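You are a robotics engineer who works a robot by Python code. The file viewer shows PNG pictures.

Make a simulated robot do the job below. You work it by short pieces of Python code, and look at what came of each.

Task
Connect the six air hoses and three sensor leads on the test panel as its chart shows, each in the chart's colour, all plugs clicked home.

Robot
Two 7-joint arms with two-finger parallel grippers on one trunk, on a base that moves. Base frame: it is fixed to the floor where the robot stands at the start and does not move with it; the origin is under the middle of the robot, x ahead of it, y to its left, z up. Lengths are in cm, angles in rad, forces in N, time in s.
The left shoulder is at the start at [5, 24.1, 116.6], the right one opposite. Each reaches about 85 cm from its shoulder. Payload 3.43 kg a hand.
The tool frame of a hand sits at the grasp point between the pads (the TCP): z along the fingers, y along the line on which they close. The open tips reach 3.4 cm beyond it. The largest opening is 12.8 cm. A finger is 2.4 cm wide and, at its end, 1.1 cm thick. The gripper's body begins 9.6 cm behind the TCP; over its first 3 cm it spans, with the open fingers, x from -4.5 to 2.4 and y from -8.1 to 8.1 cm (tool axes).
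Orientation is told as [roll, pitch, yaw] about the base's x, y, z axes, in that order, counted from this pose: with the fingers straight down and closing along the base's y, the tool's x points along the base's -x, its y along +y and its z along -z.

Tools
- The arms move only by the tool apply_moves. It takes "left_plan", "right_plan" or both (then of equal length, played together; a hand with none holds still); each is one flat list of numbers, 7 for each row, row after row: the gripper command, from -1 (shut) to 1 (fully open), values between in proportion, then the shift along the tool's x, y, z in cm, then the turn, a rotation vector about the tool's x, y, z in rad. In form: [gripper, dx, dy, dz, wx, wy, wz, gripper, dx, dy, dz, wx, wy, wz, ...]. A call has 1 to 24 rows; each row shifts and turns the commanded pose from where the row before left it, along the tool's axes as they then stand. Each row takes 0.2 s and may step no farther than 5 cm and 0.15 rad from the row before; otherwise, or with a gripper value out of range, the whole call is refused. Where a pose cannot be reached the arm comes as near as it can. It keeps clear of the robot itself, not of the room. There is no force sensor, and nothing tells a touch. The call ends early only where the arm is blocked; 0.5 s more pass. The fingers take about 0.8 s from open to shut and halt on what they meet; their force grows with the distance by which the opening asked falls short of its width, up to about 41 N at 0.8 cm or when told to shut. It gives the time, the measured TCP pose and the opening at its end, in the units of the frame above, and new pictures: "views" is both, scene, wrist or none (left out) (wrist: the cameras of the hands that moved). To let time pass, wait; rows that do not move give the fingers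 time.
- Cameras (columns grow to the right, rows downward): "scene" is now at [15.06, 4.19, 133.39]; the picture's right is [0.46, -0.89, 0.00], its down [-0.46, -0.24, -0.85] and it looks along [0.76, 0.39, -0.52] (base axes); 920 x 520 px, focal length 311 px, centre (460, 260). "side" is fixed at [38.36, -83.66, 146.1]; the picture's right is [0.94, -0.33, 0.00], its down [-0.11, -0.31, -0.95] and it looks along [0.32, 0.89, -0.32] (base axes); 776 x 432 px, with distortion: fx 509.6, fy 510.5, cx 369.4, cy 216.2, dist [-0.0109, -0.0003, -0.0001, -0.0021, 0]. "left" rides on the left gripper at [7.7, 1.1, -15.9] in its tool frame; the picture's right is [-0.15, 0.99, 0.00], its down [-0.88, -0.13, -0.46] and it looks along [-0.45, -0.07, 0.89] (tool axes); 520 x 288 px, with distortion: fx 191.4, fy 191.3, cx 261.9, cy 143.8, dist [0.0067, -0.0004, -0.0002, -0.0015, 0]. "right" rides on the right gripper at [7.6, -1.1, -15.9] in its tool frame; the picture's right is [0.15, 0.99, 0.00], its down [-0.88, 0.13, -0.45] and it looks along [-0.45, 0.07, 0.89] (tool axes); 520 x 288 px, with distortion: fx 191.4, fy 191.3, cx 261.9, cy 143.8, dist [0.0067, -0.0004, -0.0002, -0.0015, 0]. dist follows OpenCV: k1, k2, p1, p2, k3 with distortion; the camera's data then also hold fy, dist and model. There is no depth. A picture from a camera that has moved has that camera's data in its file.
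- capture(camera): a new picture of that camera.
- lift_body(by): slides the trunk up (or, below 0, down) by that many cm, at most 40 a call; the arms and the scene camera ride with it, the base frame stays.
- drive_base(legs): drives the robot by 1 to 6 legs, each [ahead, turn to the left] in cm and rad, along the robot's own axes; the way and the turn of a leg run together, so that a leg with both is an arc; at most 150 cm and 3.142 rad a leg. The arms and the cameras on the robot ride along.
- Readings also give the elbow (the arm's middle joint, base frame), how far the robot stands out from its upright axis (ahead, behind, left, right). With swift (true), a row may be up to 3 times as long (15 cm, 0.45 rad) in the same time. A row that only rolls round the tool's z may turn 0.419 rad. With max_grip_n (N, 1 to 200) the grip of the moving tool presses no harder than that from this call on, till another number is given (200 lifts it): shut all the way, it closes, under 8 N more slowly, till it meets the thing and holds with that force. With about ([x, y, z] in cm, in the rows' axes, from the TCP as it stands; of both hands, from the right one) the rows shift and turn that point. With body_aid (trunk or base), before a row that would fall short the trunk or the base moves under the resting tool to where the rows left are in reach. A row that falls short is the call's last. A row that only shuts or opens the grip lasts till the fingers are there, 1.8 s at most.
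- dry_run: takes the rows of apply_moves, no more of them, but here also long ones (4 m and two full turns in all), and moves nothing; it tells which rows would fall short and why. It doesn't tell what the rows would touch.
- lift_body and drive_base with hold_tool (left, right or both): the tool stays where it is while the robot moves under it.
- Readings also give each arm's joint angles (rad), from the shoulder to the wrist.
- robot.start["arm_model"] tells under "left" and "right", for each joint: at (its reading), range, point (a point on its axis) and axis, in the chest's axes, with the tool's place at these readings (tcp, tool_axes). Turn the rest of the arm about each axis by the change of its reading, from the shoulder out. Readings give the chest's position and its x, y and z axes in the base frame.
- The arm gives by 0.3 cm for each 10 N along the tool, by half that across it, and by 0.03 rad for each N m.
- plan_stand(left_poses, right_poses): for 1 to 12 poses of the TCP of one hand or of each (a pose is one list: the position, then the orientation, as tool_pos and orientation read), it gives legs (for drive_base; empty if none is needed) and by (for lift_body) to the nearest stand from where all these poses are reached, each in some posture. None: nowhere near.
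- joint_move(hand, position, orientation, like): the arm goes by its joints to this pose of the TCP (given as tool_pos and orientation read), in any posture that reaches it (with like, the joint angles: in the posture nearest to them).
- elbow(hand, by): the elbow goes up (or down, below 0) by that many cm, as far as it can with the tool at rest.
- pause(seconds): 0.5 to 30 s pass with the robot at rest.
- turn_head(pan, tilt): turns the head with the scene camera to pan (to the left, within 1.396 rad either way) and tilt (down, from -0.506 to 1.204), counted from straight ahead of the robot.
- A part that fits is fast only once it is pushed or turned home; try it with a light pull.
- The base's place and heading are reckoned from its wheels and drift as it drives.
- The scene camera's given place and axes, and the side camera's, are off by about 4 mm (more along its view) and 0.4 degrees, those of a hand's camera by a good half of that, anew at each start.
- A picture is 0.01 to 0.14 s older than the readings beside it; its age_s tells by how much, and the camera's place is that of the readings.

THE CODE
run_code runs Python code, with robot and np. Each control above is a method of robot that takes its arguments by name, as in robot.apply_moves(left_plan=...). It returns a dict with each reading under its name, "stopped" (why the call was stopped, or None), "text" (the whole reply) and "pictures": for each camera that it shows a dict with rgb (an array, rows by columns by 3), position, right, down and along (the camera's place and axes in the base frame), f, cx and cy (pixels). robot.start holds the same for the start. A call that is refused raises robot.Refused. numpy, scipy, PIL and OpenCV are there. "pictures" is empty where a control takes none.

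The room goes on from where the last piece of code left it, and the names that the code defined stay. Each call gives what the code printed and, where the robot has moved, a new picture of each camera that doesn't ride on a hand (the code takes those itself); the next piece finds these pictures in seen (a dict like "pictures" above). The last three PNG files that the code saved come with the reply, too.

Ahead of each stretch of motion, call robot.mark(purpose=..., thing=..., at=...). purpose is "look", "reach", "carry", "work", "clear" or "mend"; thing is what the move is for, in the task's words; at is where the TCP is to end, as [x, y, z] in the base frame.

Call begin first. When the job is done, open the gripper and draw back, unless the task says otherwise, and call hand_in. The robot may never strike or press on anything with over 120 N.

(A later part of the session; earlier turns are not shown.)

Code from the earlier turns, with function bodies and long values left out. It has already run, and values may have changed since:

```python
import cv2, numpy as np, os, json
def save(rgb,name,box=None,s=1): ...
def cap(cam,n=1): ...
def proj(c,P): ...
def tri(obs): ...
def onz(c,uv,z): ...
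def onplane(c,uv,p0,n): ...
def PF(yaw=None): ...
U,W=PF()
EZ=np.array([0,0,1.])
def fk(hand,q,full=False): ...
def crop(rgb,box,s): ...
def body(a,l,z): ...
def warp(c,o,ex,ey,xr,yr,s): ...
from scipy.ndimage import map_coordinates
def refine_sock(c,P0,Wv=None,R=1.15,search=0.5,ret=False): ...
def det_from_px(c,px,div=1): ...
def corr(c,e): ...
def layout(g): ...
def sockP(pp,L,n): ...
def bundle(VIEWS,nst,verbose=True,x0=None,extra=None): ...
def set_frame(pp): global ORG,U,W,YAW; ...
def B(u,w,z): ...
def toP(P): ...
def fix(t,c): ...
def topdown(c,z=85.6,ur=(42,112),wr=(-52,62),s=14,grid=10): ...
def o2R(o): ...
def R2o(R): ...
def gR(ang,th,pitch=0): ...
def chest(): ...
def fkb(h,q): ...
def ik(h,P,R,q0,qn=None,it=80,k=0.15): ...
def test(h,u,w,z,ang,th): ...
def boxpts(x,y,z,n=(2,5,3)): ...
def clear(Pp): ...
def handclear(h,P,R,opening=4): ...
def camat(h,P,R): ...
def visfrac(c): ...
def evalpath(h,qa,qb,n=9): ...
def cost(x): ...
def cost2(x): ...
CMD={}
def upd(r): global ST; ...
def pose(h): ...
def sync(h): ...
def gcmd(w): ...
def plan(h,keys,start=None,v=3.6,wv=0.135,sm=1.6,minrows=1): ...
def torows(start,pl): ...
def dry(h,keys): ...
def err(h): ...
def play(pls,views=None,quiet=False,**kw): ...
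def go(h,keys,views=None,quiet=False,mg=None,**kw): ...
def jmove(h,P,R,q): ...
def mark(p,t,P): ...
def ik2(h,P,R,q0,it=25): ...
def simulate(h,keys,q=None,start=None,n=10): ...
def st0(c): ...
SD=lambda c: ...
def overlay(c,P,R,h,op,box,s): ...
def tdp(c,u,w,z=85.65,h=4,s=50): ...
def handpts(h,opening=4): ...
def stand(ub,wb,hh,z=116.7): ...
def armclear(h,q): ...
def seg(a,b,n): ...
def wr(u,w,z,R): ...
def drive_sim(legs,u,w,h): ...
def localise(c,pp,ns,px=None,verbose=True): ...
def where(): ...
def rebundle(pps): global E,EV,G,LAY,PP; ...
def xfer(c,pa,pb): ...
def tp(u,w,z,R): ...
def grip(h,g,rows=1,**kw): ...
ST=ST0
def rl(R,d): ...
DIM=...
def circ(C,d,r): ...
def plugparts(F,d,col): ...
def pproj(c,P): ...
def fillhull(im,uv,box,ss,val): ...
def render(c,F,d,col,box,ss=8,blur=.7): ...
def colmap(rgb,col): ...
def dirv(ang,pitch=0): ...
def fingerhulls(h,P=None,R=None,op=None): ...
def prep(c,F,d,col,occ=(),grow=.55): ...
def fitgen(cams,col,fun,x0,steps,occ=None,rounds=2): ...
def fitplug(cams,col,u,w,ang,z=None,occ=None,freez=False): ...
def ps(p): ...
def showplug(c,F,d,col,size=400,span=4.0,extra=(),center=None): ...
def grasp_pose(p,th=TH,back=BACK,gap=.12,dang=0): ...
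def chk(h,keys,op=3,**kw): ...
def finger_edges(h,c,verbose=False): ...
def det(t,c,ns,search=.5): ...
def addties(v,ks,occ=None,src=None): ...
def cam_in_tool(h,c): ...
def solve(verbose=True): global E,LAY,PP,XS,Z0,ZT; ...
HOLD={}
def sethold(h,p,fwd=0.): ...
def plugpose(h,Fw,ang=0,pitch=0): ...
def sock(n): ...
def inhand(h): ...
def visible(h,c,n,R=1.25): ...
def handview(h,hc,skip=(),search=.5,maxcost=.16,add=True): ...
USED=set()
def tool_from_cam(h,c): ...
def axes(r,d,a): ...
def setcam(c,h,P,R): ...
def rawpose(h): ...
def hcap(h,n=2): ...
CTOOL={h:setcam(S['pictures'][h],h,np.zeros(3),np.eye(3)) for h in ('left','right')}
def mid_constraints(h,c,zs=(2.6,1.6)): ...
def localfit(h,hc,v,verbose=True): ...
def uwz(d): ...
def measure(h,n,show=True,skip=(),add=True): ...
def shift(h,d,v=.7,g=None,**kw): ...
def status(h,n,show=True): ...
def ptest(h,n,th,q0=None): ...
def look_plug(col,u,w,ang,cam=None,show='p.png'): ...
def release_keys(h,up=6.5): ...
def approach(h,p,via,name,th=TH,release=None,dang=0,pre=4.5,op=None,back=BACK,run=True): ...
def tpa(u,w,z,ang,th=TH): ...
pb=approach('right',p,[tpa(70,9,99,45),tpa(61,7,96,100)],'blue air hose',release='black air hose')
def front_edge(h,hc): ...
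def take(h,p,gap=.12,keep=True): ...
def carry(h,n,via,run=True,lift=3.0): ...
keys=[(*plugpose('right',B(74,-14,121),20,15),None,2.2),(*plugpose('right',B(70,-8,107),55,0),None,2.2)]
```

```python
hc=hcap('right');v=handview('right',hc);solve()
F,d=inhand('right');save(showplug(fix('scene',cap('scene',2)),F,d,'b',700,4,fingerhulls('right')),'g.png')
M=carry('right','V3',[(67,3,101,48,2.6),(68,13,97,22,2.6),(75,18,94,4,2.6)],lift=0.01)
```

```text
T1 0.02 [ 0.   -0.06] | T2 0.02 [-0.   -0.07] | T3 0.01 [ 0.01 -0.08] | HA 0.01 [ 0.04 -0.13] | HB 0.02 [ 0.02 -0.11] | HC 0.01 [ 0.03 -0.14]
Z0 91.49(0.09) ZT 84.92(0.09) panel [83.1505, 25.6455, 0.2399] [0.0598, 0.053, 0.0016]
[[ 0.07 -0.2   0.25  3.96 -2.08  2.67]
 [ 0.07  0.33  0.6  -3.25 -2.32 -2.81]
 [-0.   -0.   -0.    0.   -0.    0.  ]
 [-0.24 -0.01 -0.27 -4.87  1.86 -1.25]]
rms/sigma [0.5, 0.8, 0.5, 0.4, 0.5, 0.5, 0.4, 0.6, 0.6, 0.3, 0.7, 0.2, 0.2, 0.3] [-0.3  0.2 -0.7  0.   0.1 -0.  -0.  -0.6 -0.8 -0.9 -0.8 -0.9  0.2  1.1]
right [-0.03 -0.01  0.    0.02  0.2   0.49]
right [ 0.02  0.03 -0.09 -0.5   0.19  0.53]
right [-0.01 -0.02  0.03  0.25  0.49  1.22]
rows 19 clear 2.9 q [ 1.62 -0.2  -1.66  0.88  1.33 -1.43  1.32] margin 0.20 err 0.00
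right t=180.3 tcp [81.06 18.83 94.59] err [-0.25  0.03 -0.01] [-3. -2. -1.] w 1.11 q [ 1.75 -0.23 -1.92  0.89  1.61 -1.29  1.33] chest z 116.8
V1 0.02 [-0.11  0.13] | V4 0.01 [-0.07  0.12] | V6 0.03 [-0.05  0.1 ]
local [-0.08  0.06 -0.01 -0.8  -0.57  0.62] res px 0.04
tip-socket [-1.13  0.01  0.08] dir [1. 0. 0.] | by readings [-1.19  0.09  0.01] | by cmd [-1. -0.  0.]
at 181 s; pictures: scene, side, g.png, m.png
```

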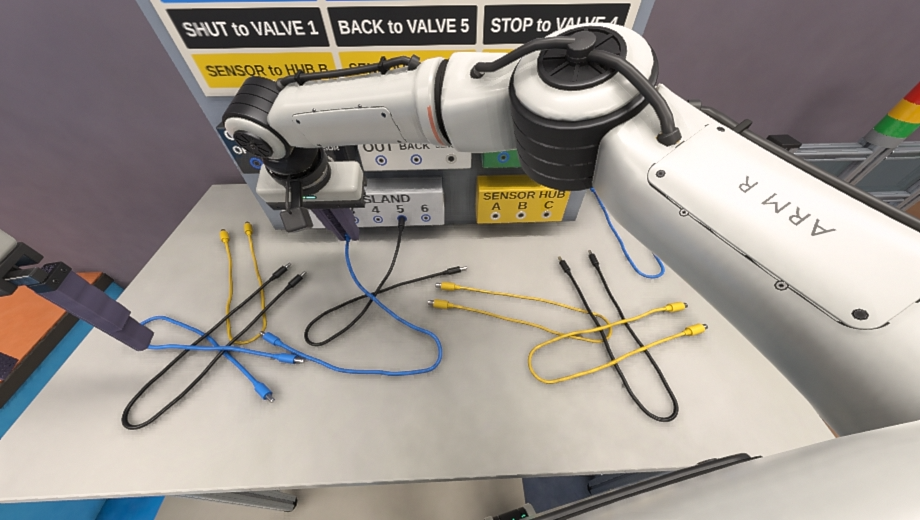

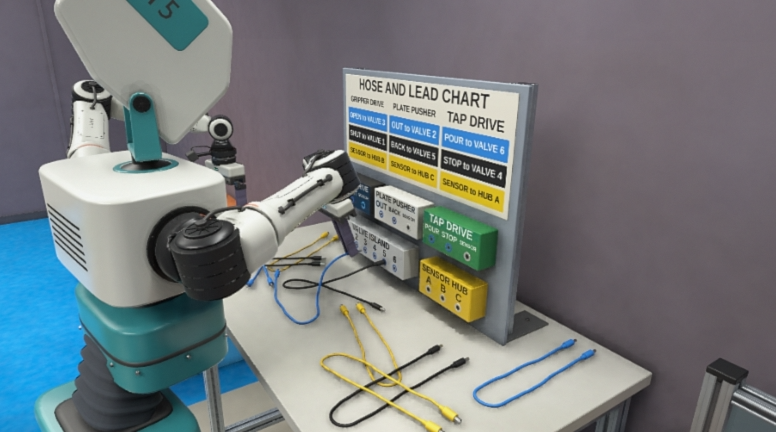

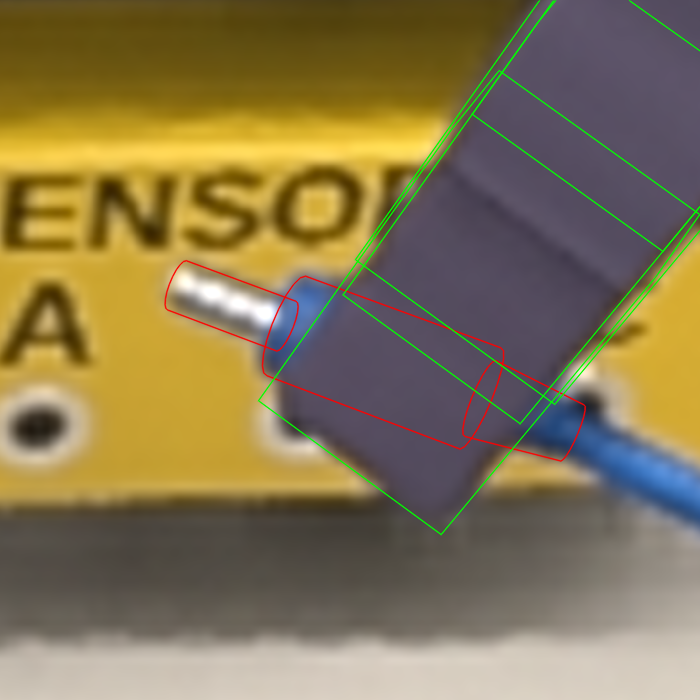

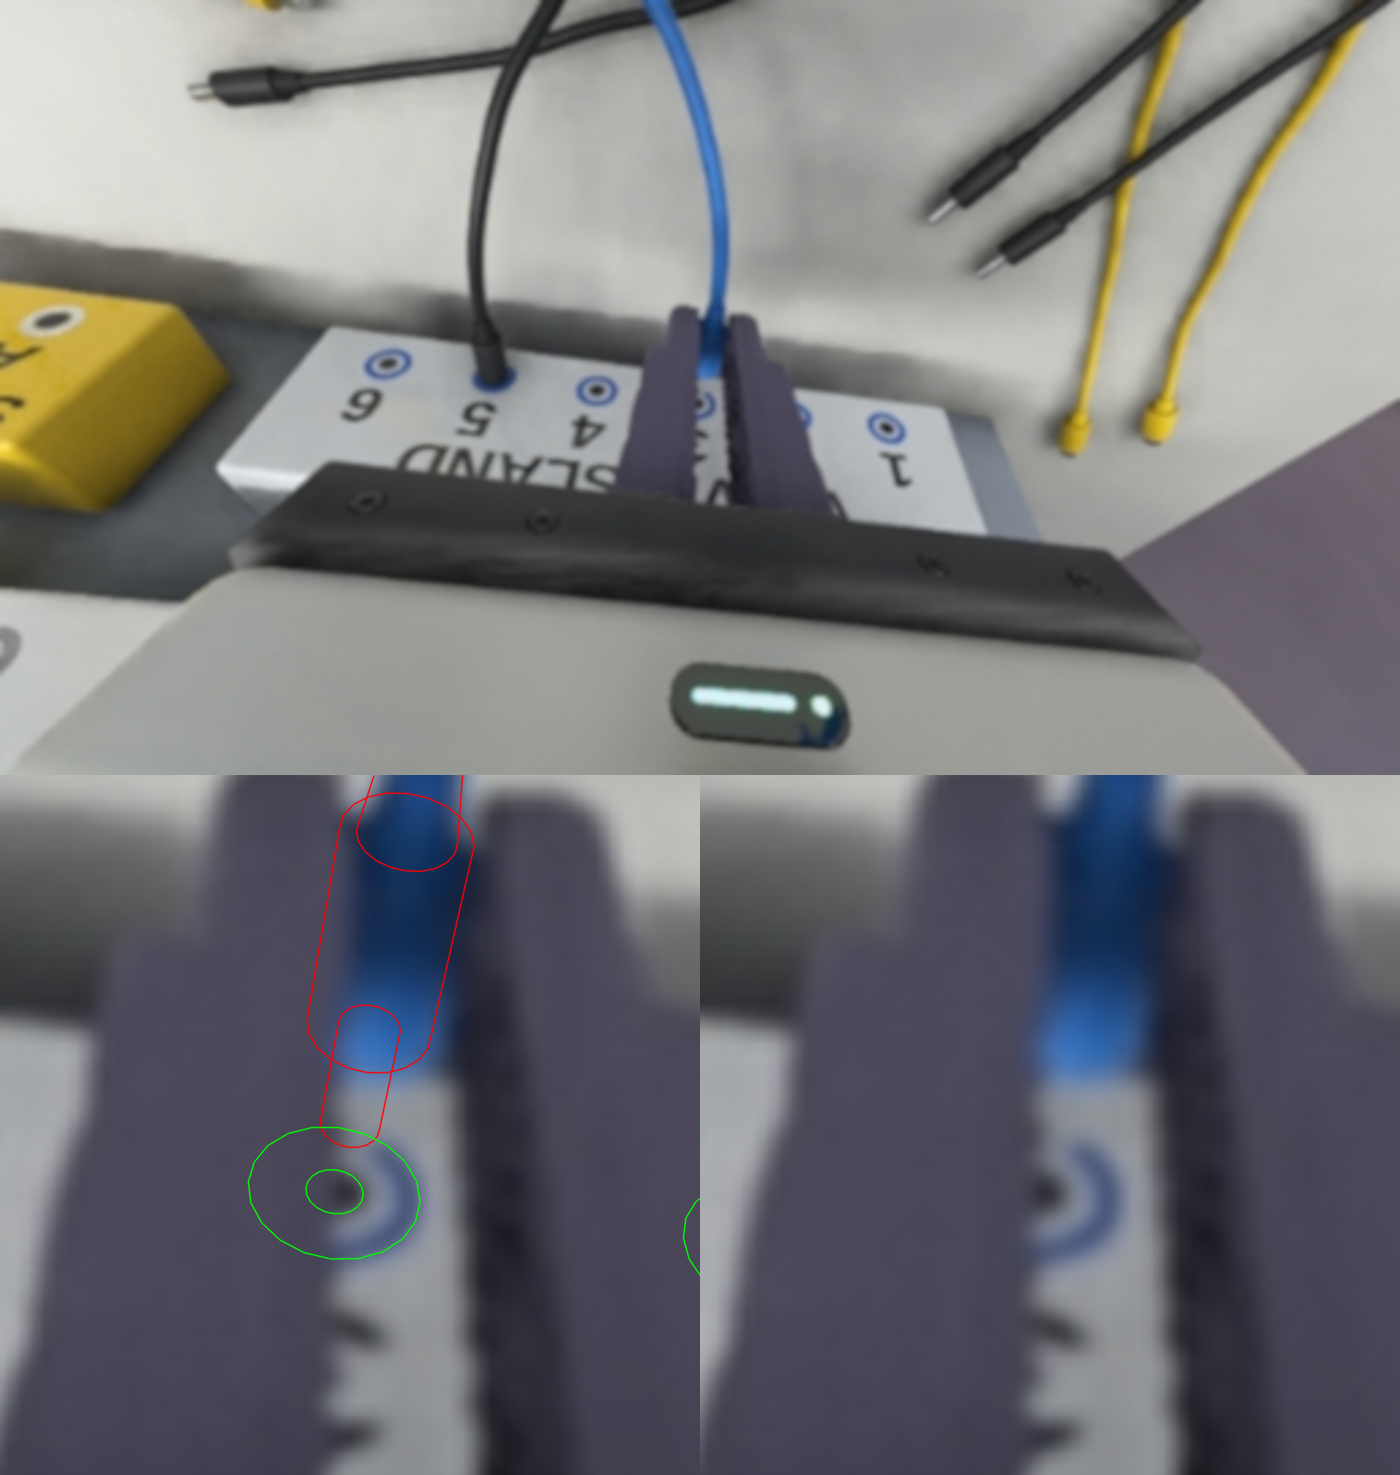

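```python
def insert(h,n,M,over=.9,dz=0.,dw=0.):
    H=HOLD[h];pl_=DIM[H['col']]['pl'];e=uwz(M['tip']-sock(n));assert abs(e[1])<.6 and abs(e[2])<.6 and -1.6<e[0]<-.4
    P,R=CMD[h];c_=-((e[1]-dw)*W+(e[2]-dz)*EZ);mark('work',H['name'],plugpose(h,sock(n))[0])
    go(h,[(P+c_+U*(-e[0]-.5),R,None,.6),(P+c_+U*(-e[0]+pl_+over),R,None,.55)],sm=1.0,quiet=True)
    s1=status(h,n);ims=[s1['im']];ok=False
    if -.22<s1['e'][0]<.3:
        shift(h,-U*(over-s1['e'][0]+.4),.8,quiet=True);s2=status(h,n);ims.append(s2['im'])
        ok=abs(s2['e'][0]-s1['e'][0])<.1
    save(np.vstack(ims),'i.png');print(n,'HOME AND HOLDS' if ok else 'NOT SURE','width',ST[h+'_width'])
    if ok: USED.add(n)
    return ok
insert('right','V3',M)
save(topdown(fix('scene',cap('scene'))),'b.png')
```

```text
V1 0.03 [ 0.08 -0.  ] | V4 0.02 [ 0.02 -0.  ] | V6 0.03 [0. 0.]
F-socket seen [-0.01 -0.04 -0.07] read [ 0.05 -0.07 -0.13] cmd [ 1.03 -0.01 -0.08] rot err [-2. 21. -3.]
V1 0.02 [ 0.1  -0.17] | V4 0.02 [-0.04 -0.17] | V6 0.03 [-0.13 -0.17]
F-socket seen [-0.01 -0.05 -0.08] read [ 0.15 -0.04 -0.06] cmd [-0.27 -0.01 -0.08] rot err [-9. -8. -2.]
V3 HOME AND HOLDS width 1.11
at 184 s; pictures: scene, side, i.png, b.png
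```

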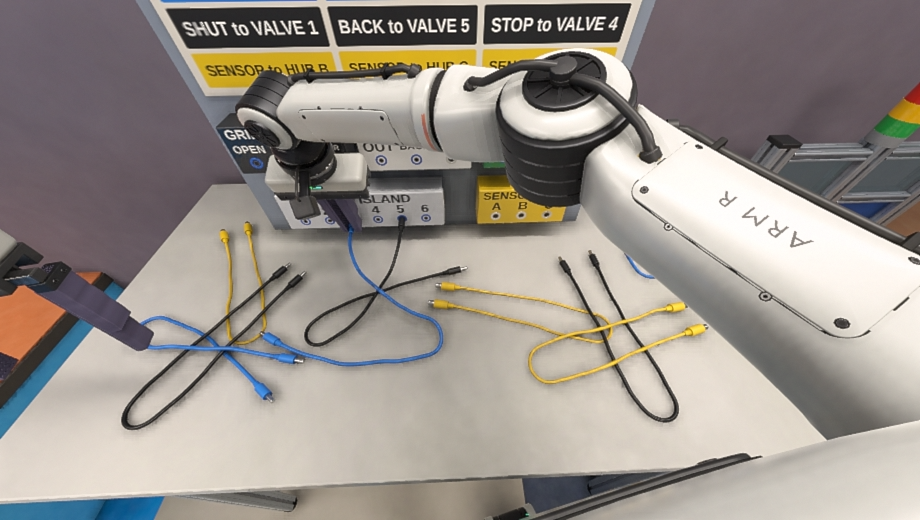

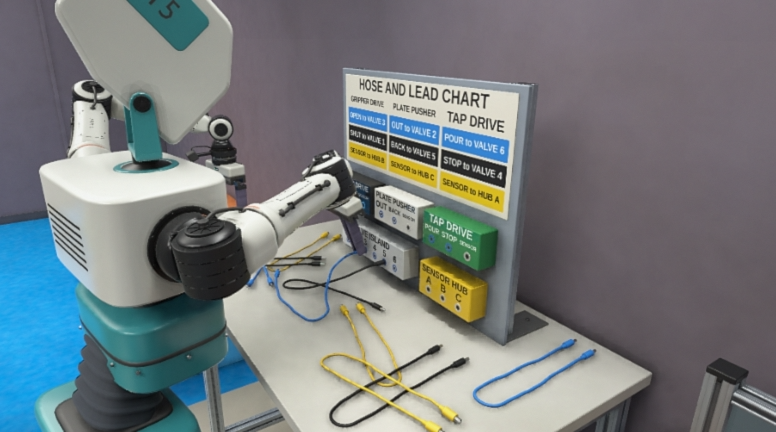

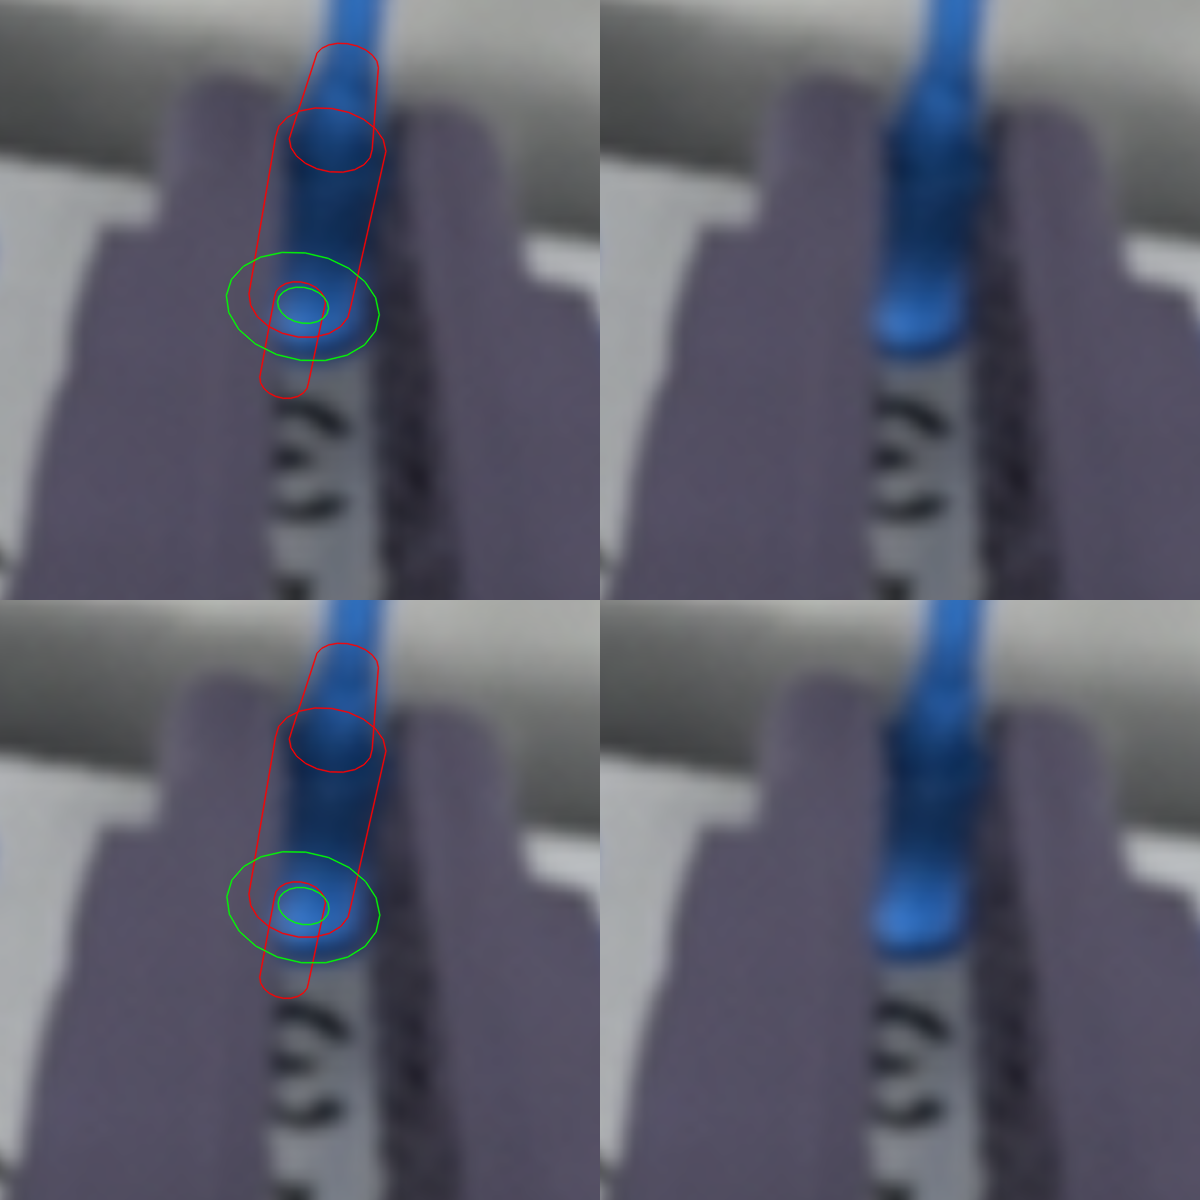

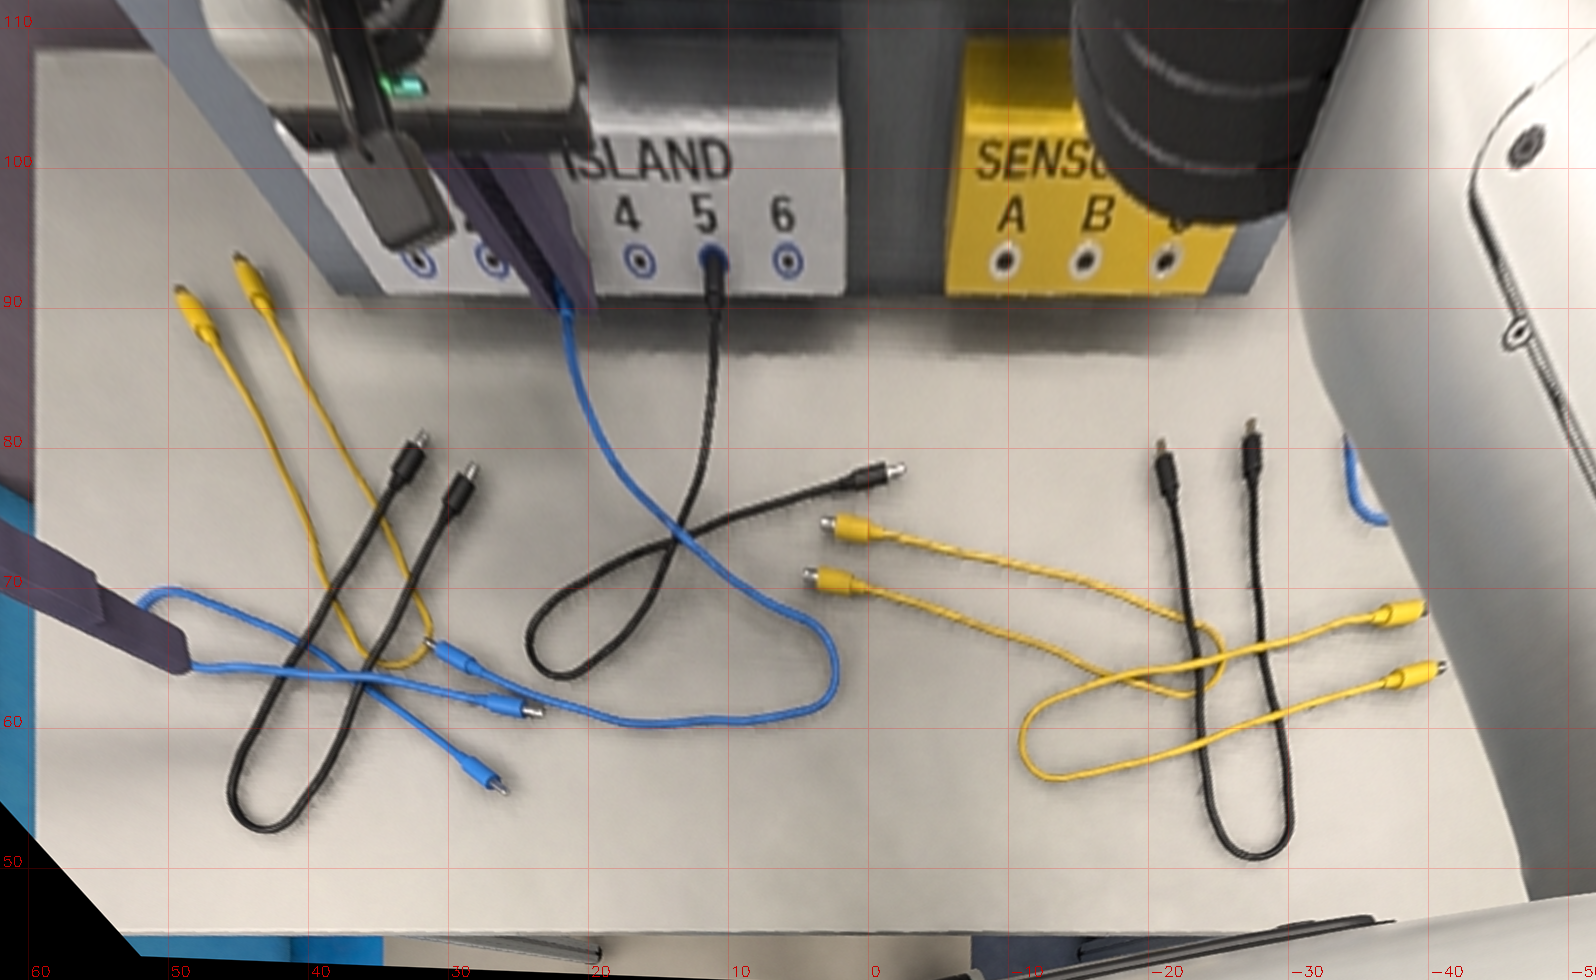

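```python
import time
sc=cap('scene',2);save(topdown(fix('scene',sc)),'top.png');save(sc['rgb'],'sc.png',s=2)
```

```text
at 184 s; pictures: top.png, sc.png
```

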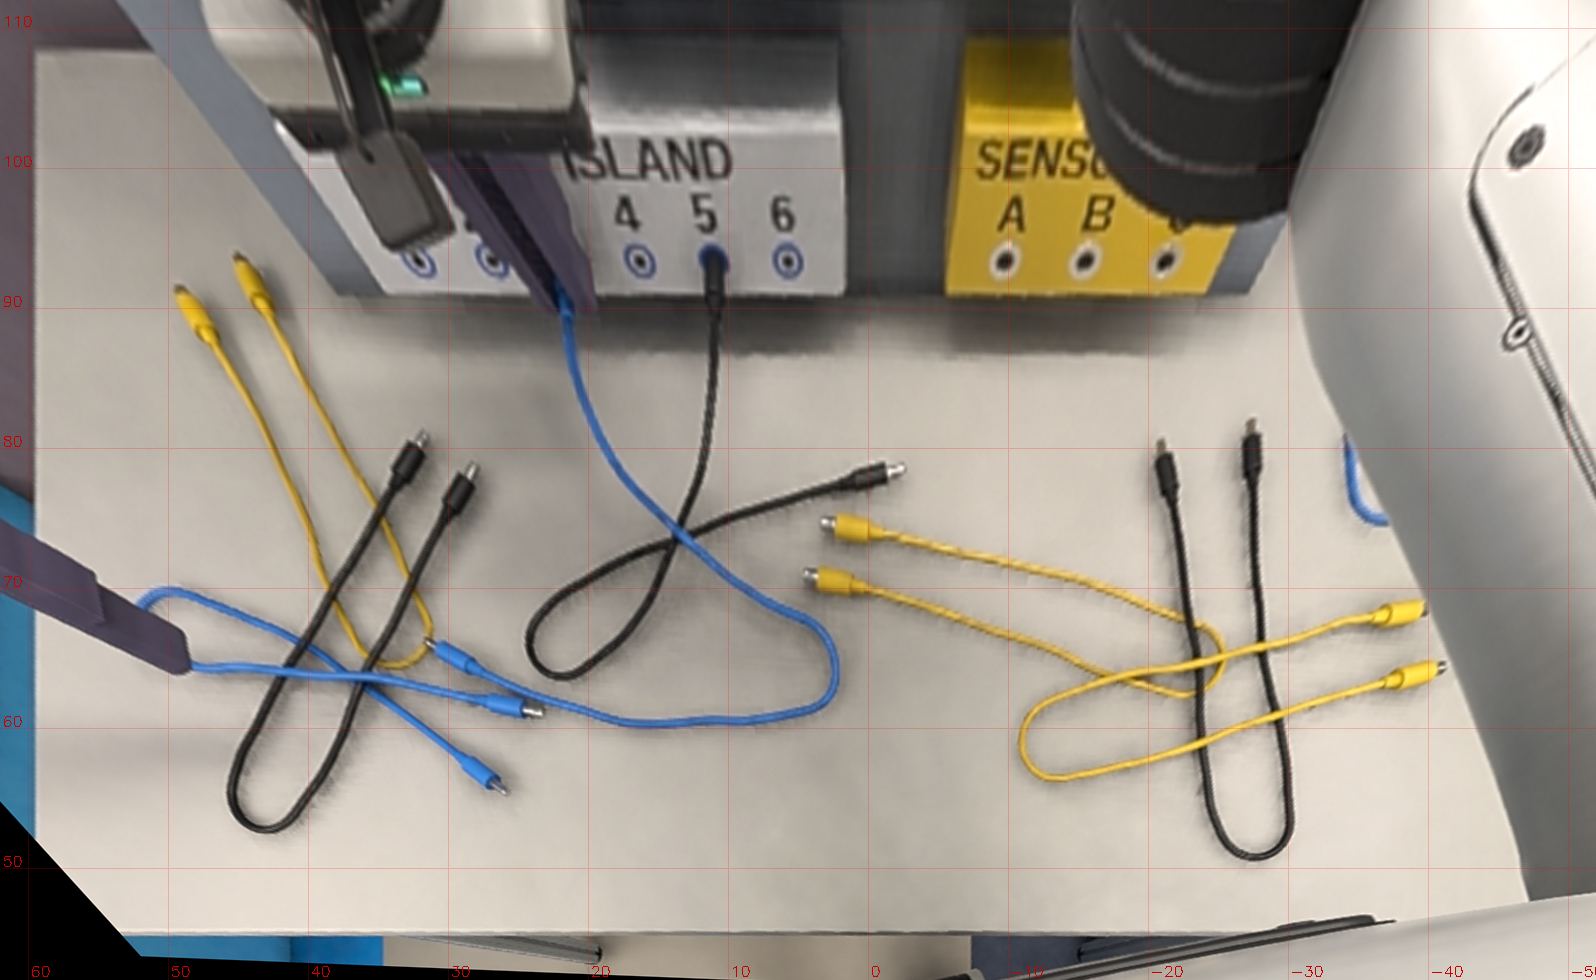

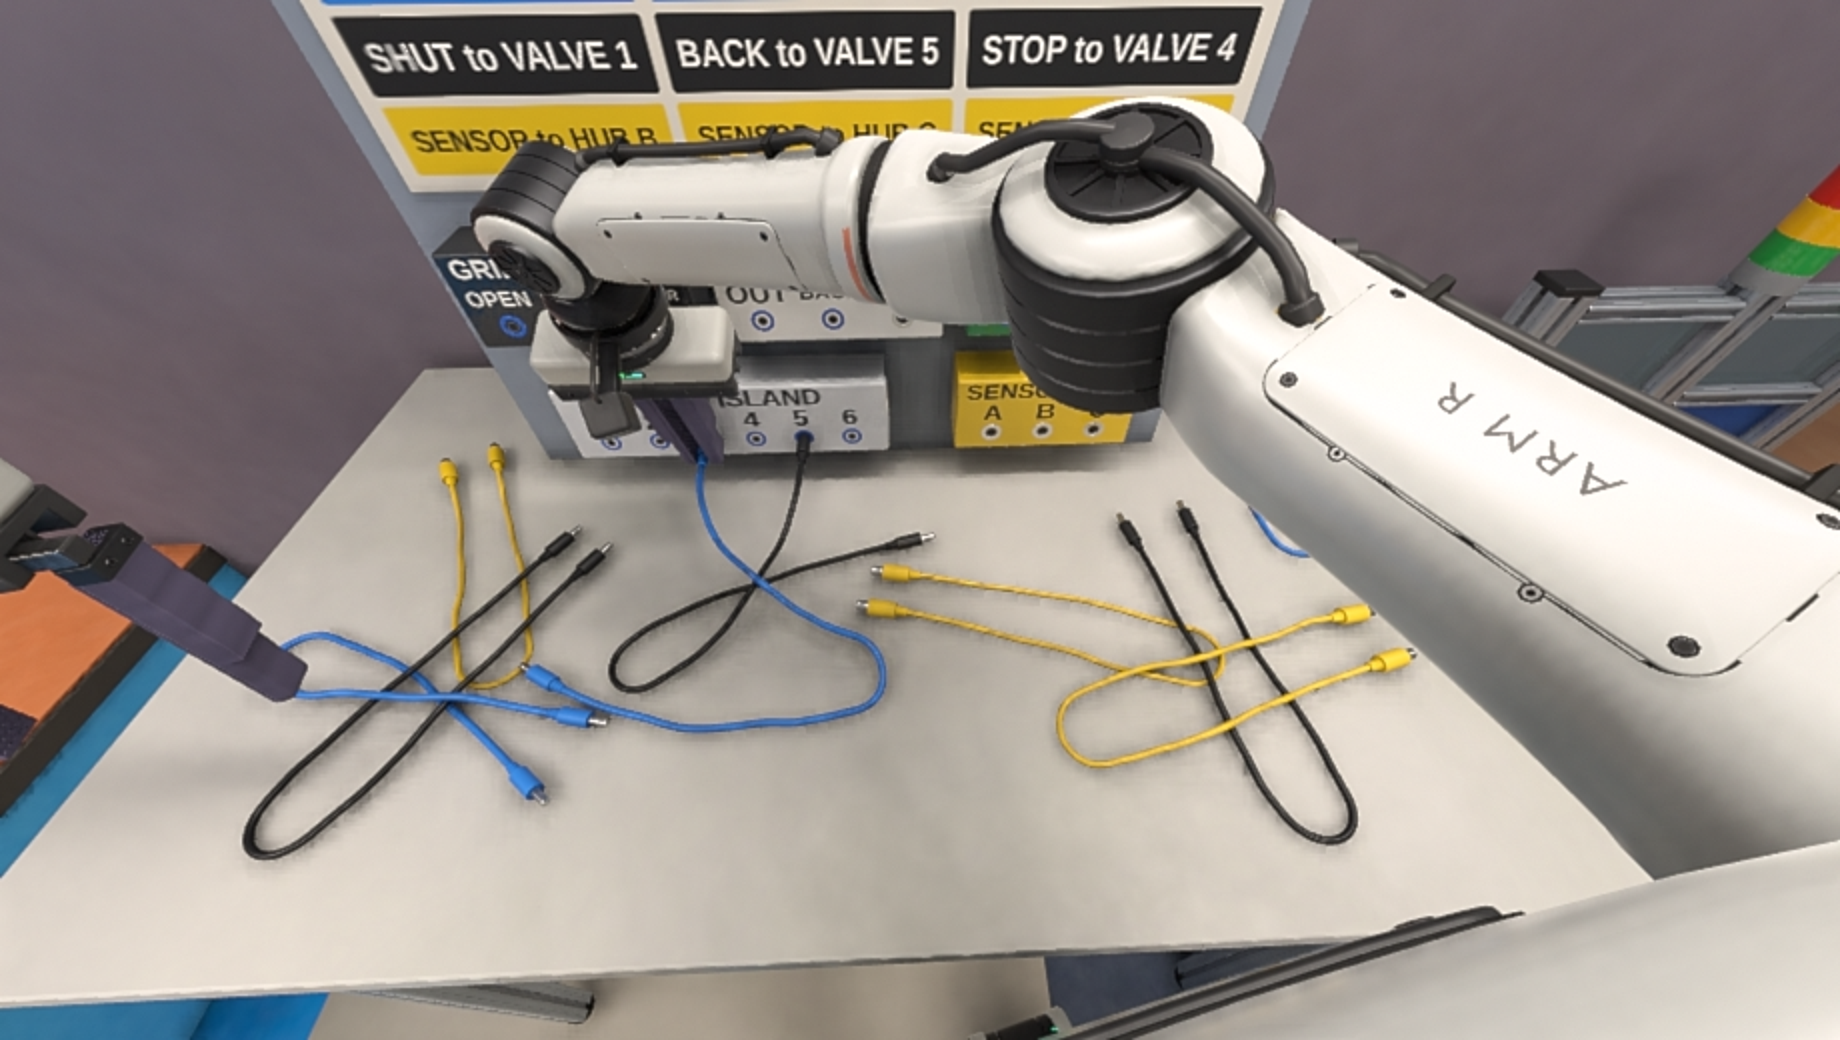

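```python
p=look_plug('y',68.2,-38.3,-80)
pb=approach('right',p,[tpa(76,8,99,-15),tpa(69,-28,96,-65)],'yellow sensor lead',release='blue air hose')
```

```text
scene y u=68.10 w=-37.80 z=85.67 ang=-82.0 score=0.969
rows 21 clear 0.9 q [ 2.05  1.35 -2.16  2.18  1.36 -1.68  2.45] margin 0.15 err 0.00
right t=189.3 tcp [ 67.71 -34.83  92.67] err [ 0.02  0.04 -0.21] [1. 0. 2.] w 3.1 q [ 2.08  1.33 -2.2   2.18  1.37 -1.67  2.46] chest z 116.68
hand  y u=68.02 w=-37.73 z=85.67 ang=-79.6 score=0.975 diff [-0.03  0.08  0.  ]
at 189 s; pictures: scene, side, p.png
```

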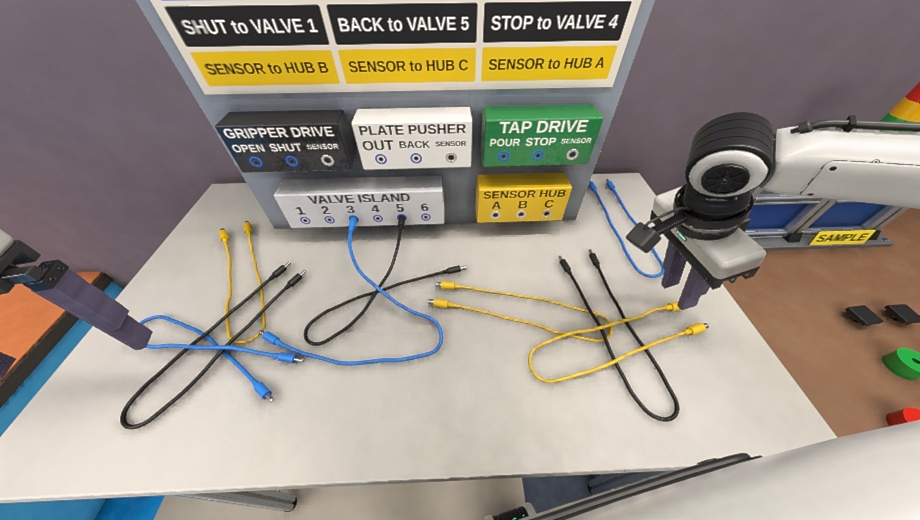

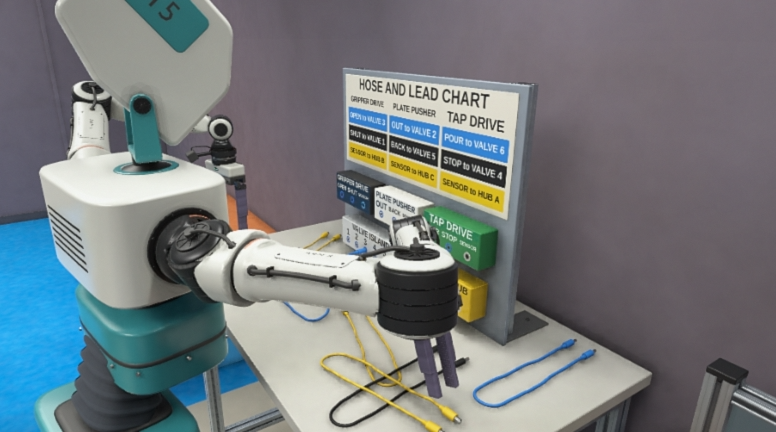

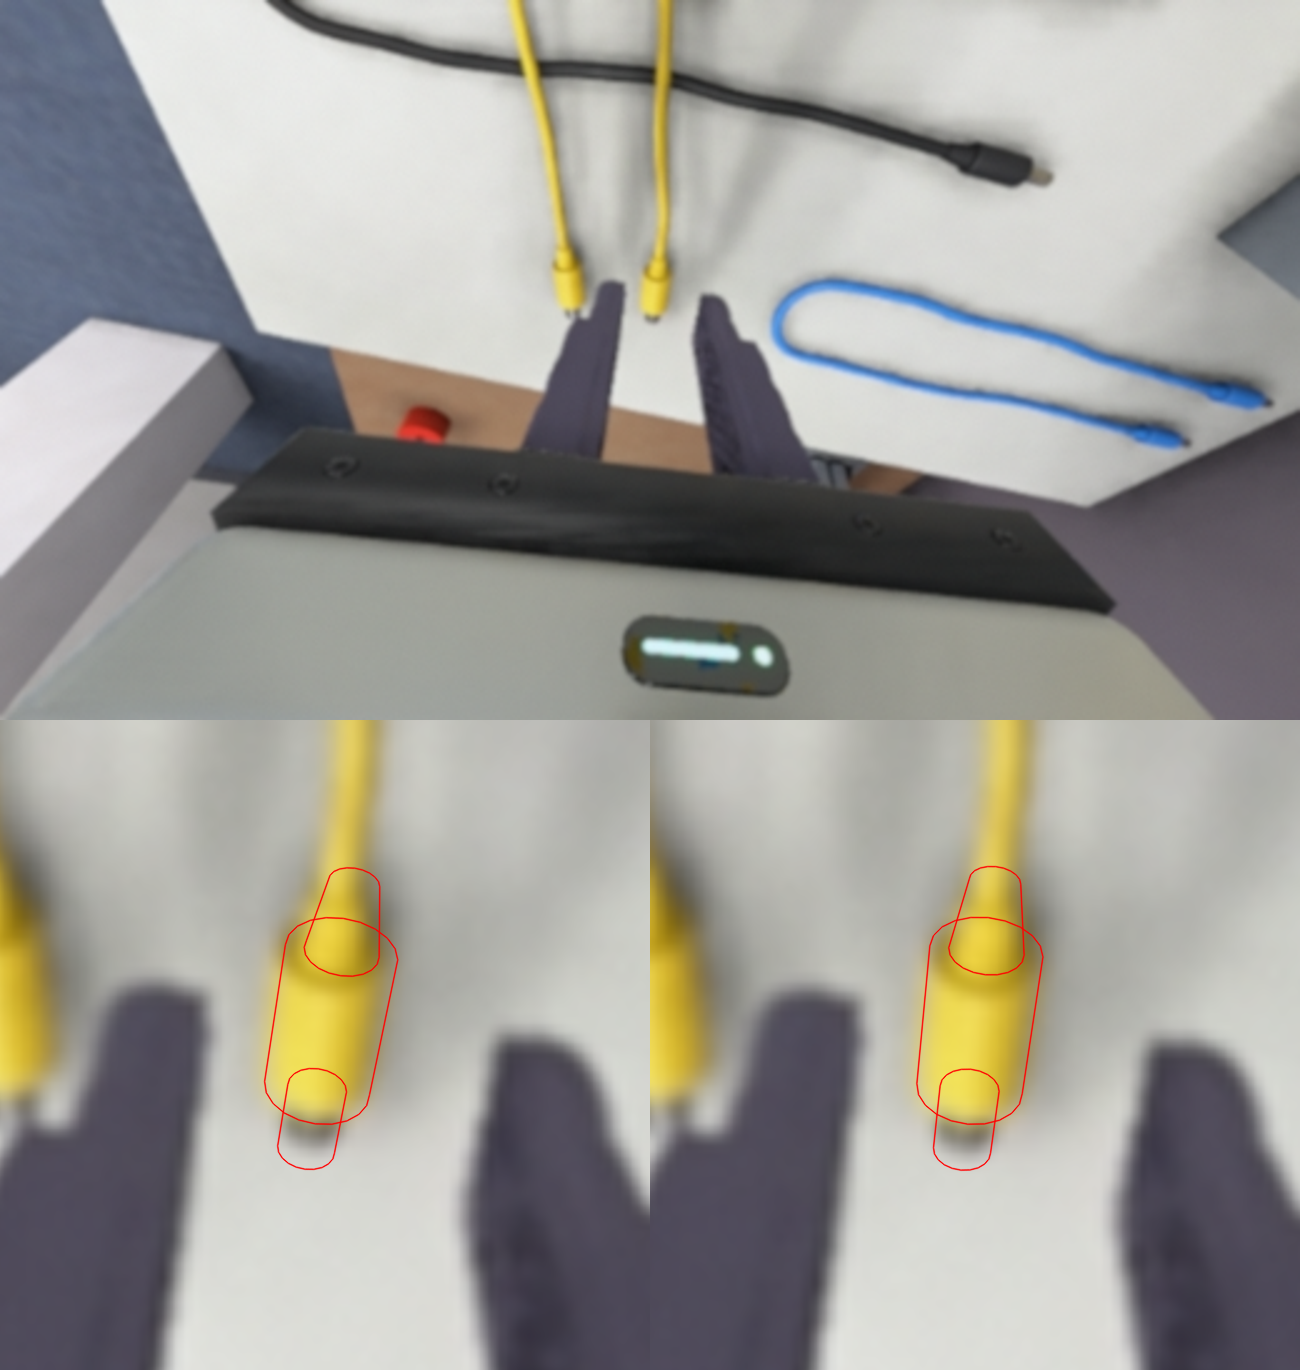

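```python
if take('right',pb):
    M=carry('right','HA',[(74,-33,94,-58),(79.5,-19,94.5,-18)])
```

```text
right t=191.2 tcp [ 67.64 -36.31  88.48] err [-0.12  0.03 -0.17] [-0. -4. -1.] w 1.34 q [ 1.99  1.37 -2.24  2.17  1.25 -1.57  2.41] chest z 116.69
hold [-1.45  0.    3.68] front edge 0.07
rows 17 clear 2.6 q [ 1.91  0.65 -2.01  1.79  1.43 -1.2   1.36] margin 0.34 err 0.00
right t=195.1 tcp [81.62 -8.62 94.44] err [-0.01 -0.12 -0.01] [ 1. -3. -3.] w 1.34 q [ 1.85  0.68 -1.94  1.79  1.39 -1.24  1.36] chest z 117.08
V2 0.12 [0.02 0.08] | V4 0.06 [0.02 0.06] | V6 0.03 [0.   0.04] | HB 0.01 [-0.02  0.01] | HC 0.02 [-0.03 -0.  ]
local [-0.03  0.   -0.05 -0.3   0.75  1.36] res px 0.04
tip-socket [-1.   -0.14  0.03] dir [1. 0. 0.] | by readings [-0.98 -0.13 -0.02] | by cmd [-1. -0.  0.]
at 195 s; pictures: scene, side, g.png, m.png
```

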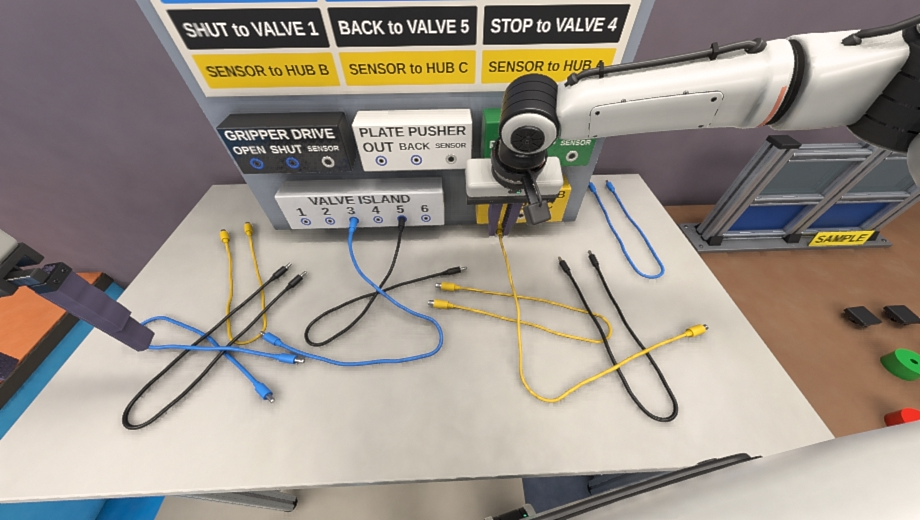

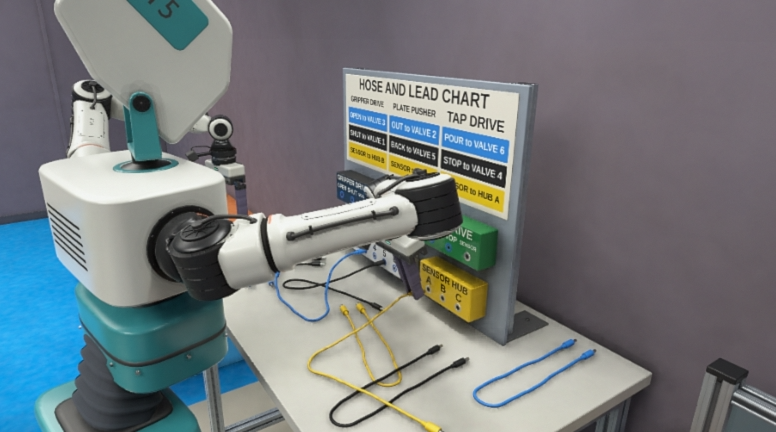

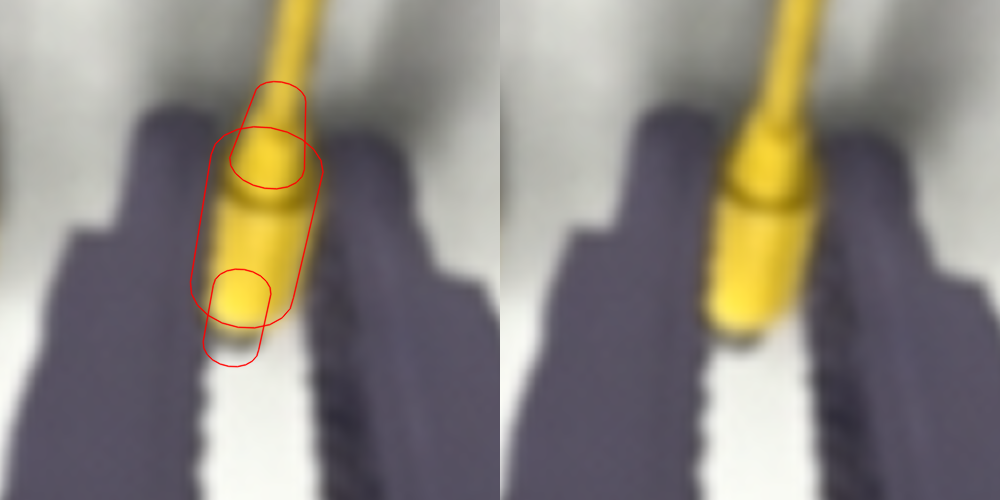

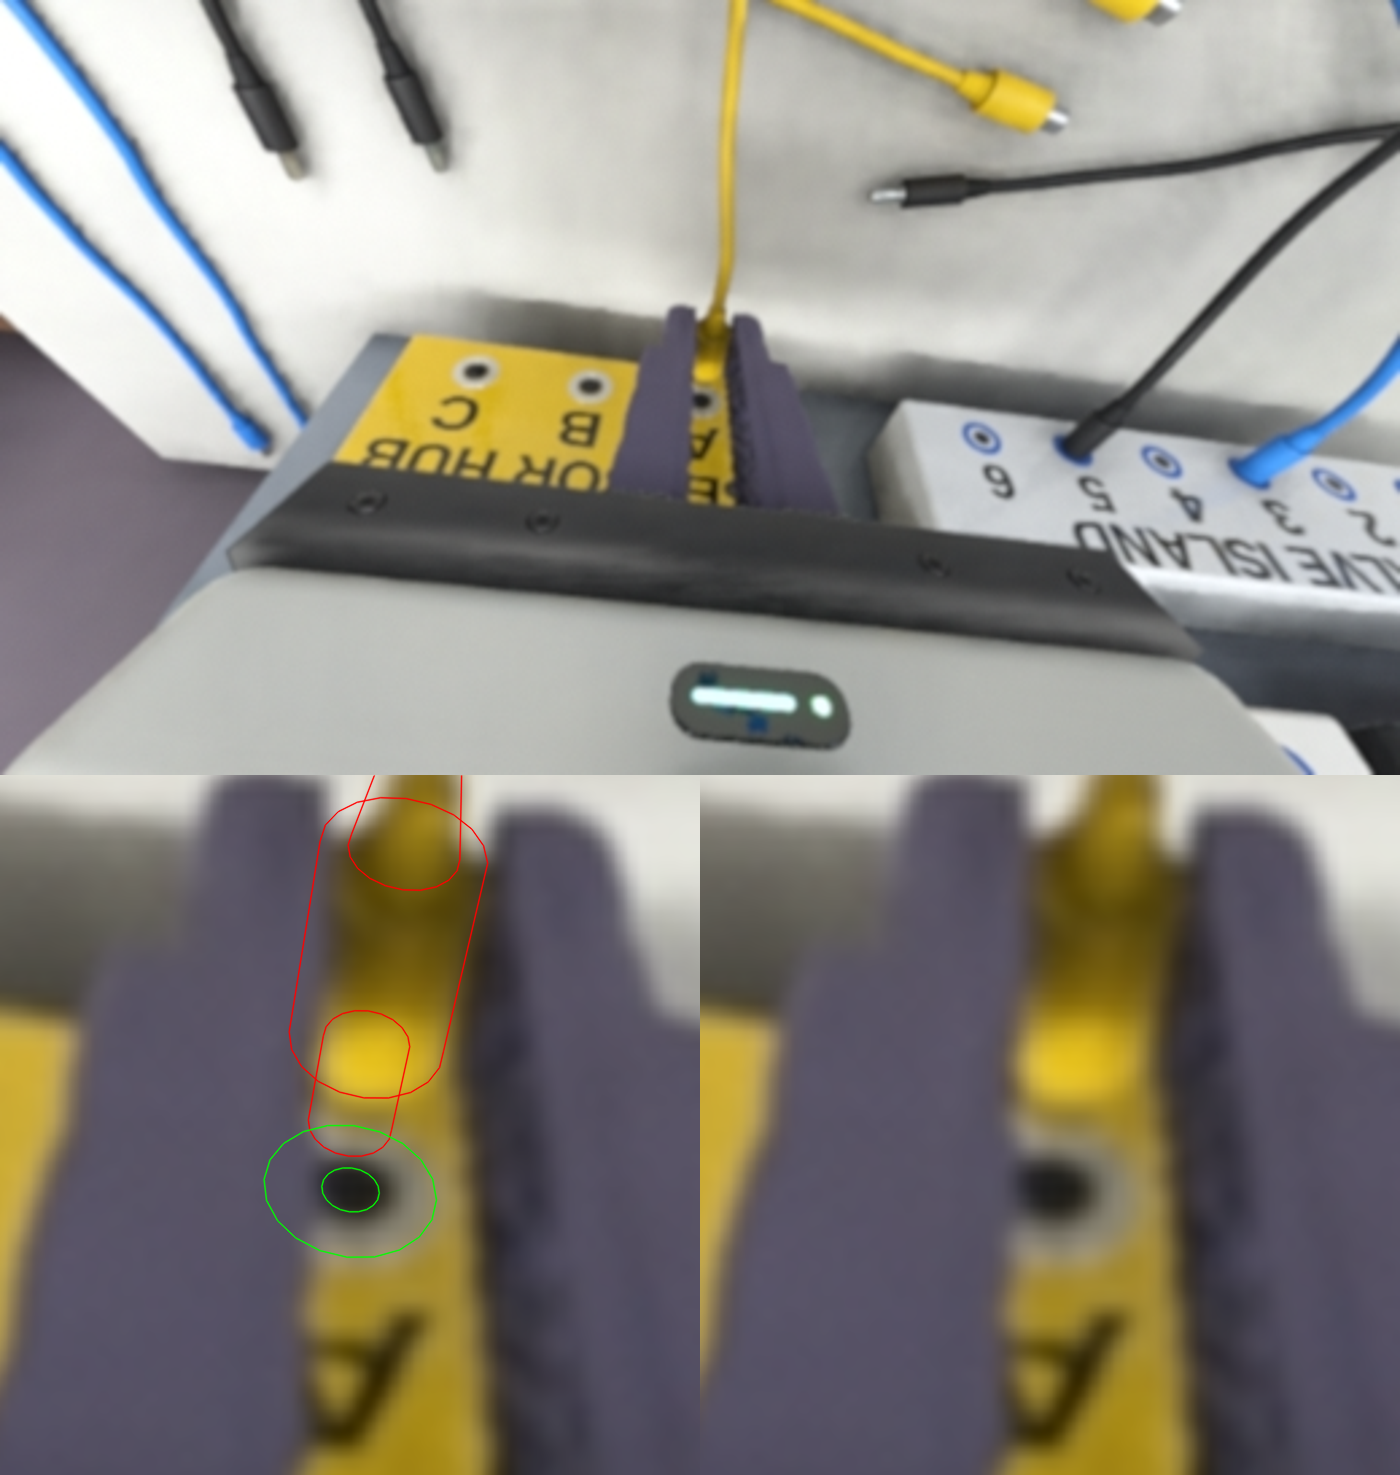

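```python
ok=insert('right','HA',M)
```

```text
V4 0.08 [-0.08  0.09] | V6 0.04 [-0.04  0.09] | HB 0.01 [0.05 0.09] | HC 0.01 [0.08 0.09]
F-socket seen [-0.   -0.04  0.05] read [-0.08 -0.07  0.03] cmd [ 0.9   0.14 -0.03] rot err [ 3. 16. -1.]
V4 0.07 [0.14 0.03] | V6 0.03 [0.09 0.01] | HB 0.01 [-0.02  0.  ] | HC 0.01 [-0.03  0.01]
F-socket seen [ 0.01 -0.04  0.02] read [ 0.09 -0.04 -0.07] cmd [-0.4   0.14 -0.03] rot err [  1. -14.   1.]
HA HOME AND HOLDS width 1.34
at 198 s; pictures: scene, side, i.png
```

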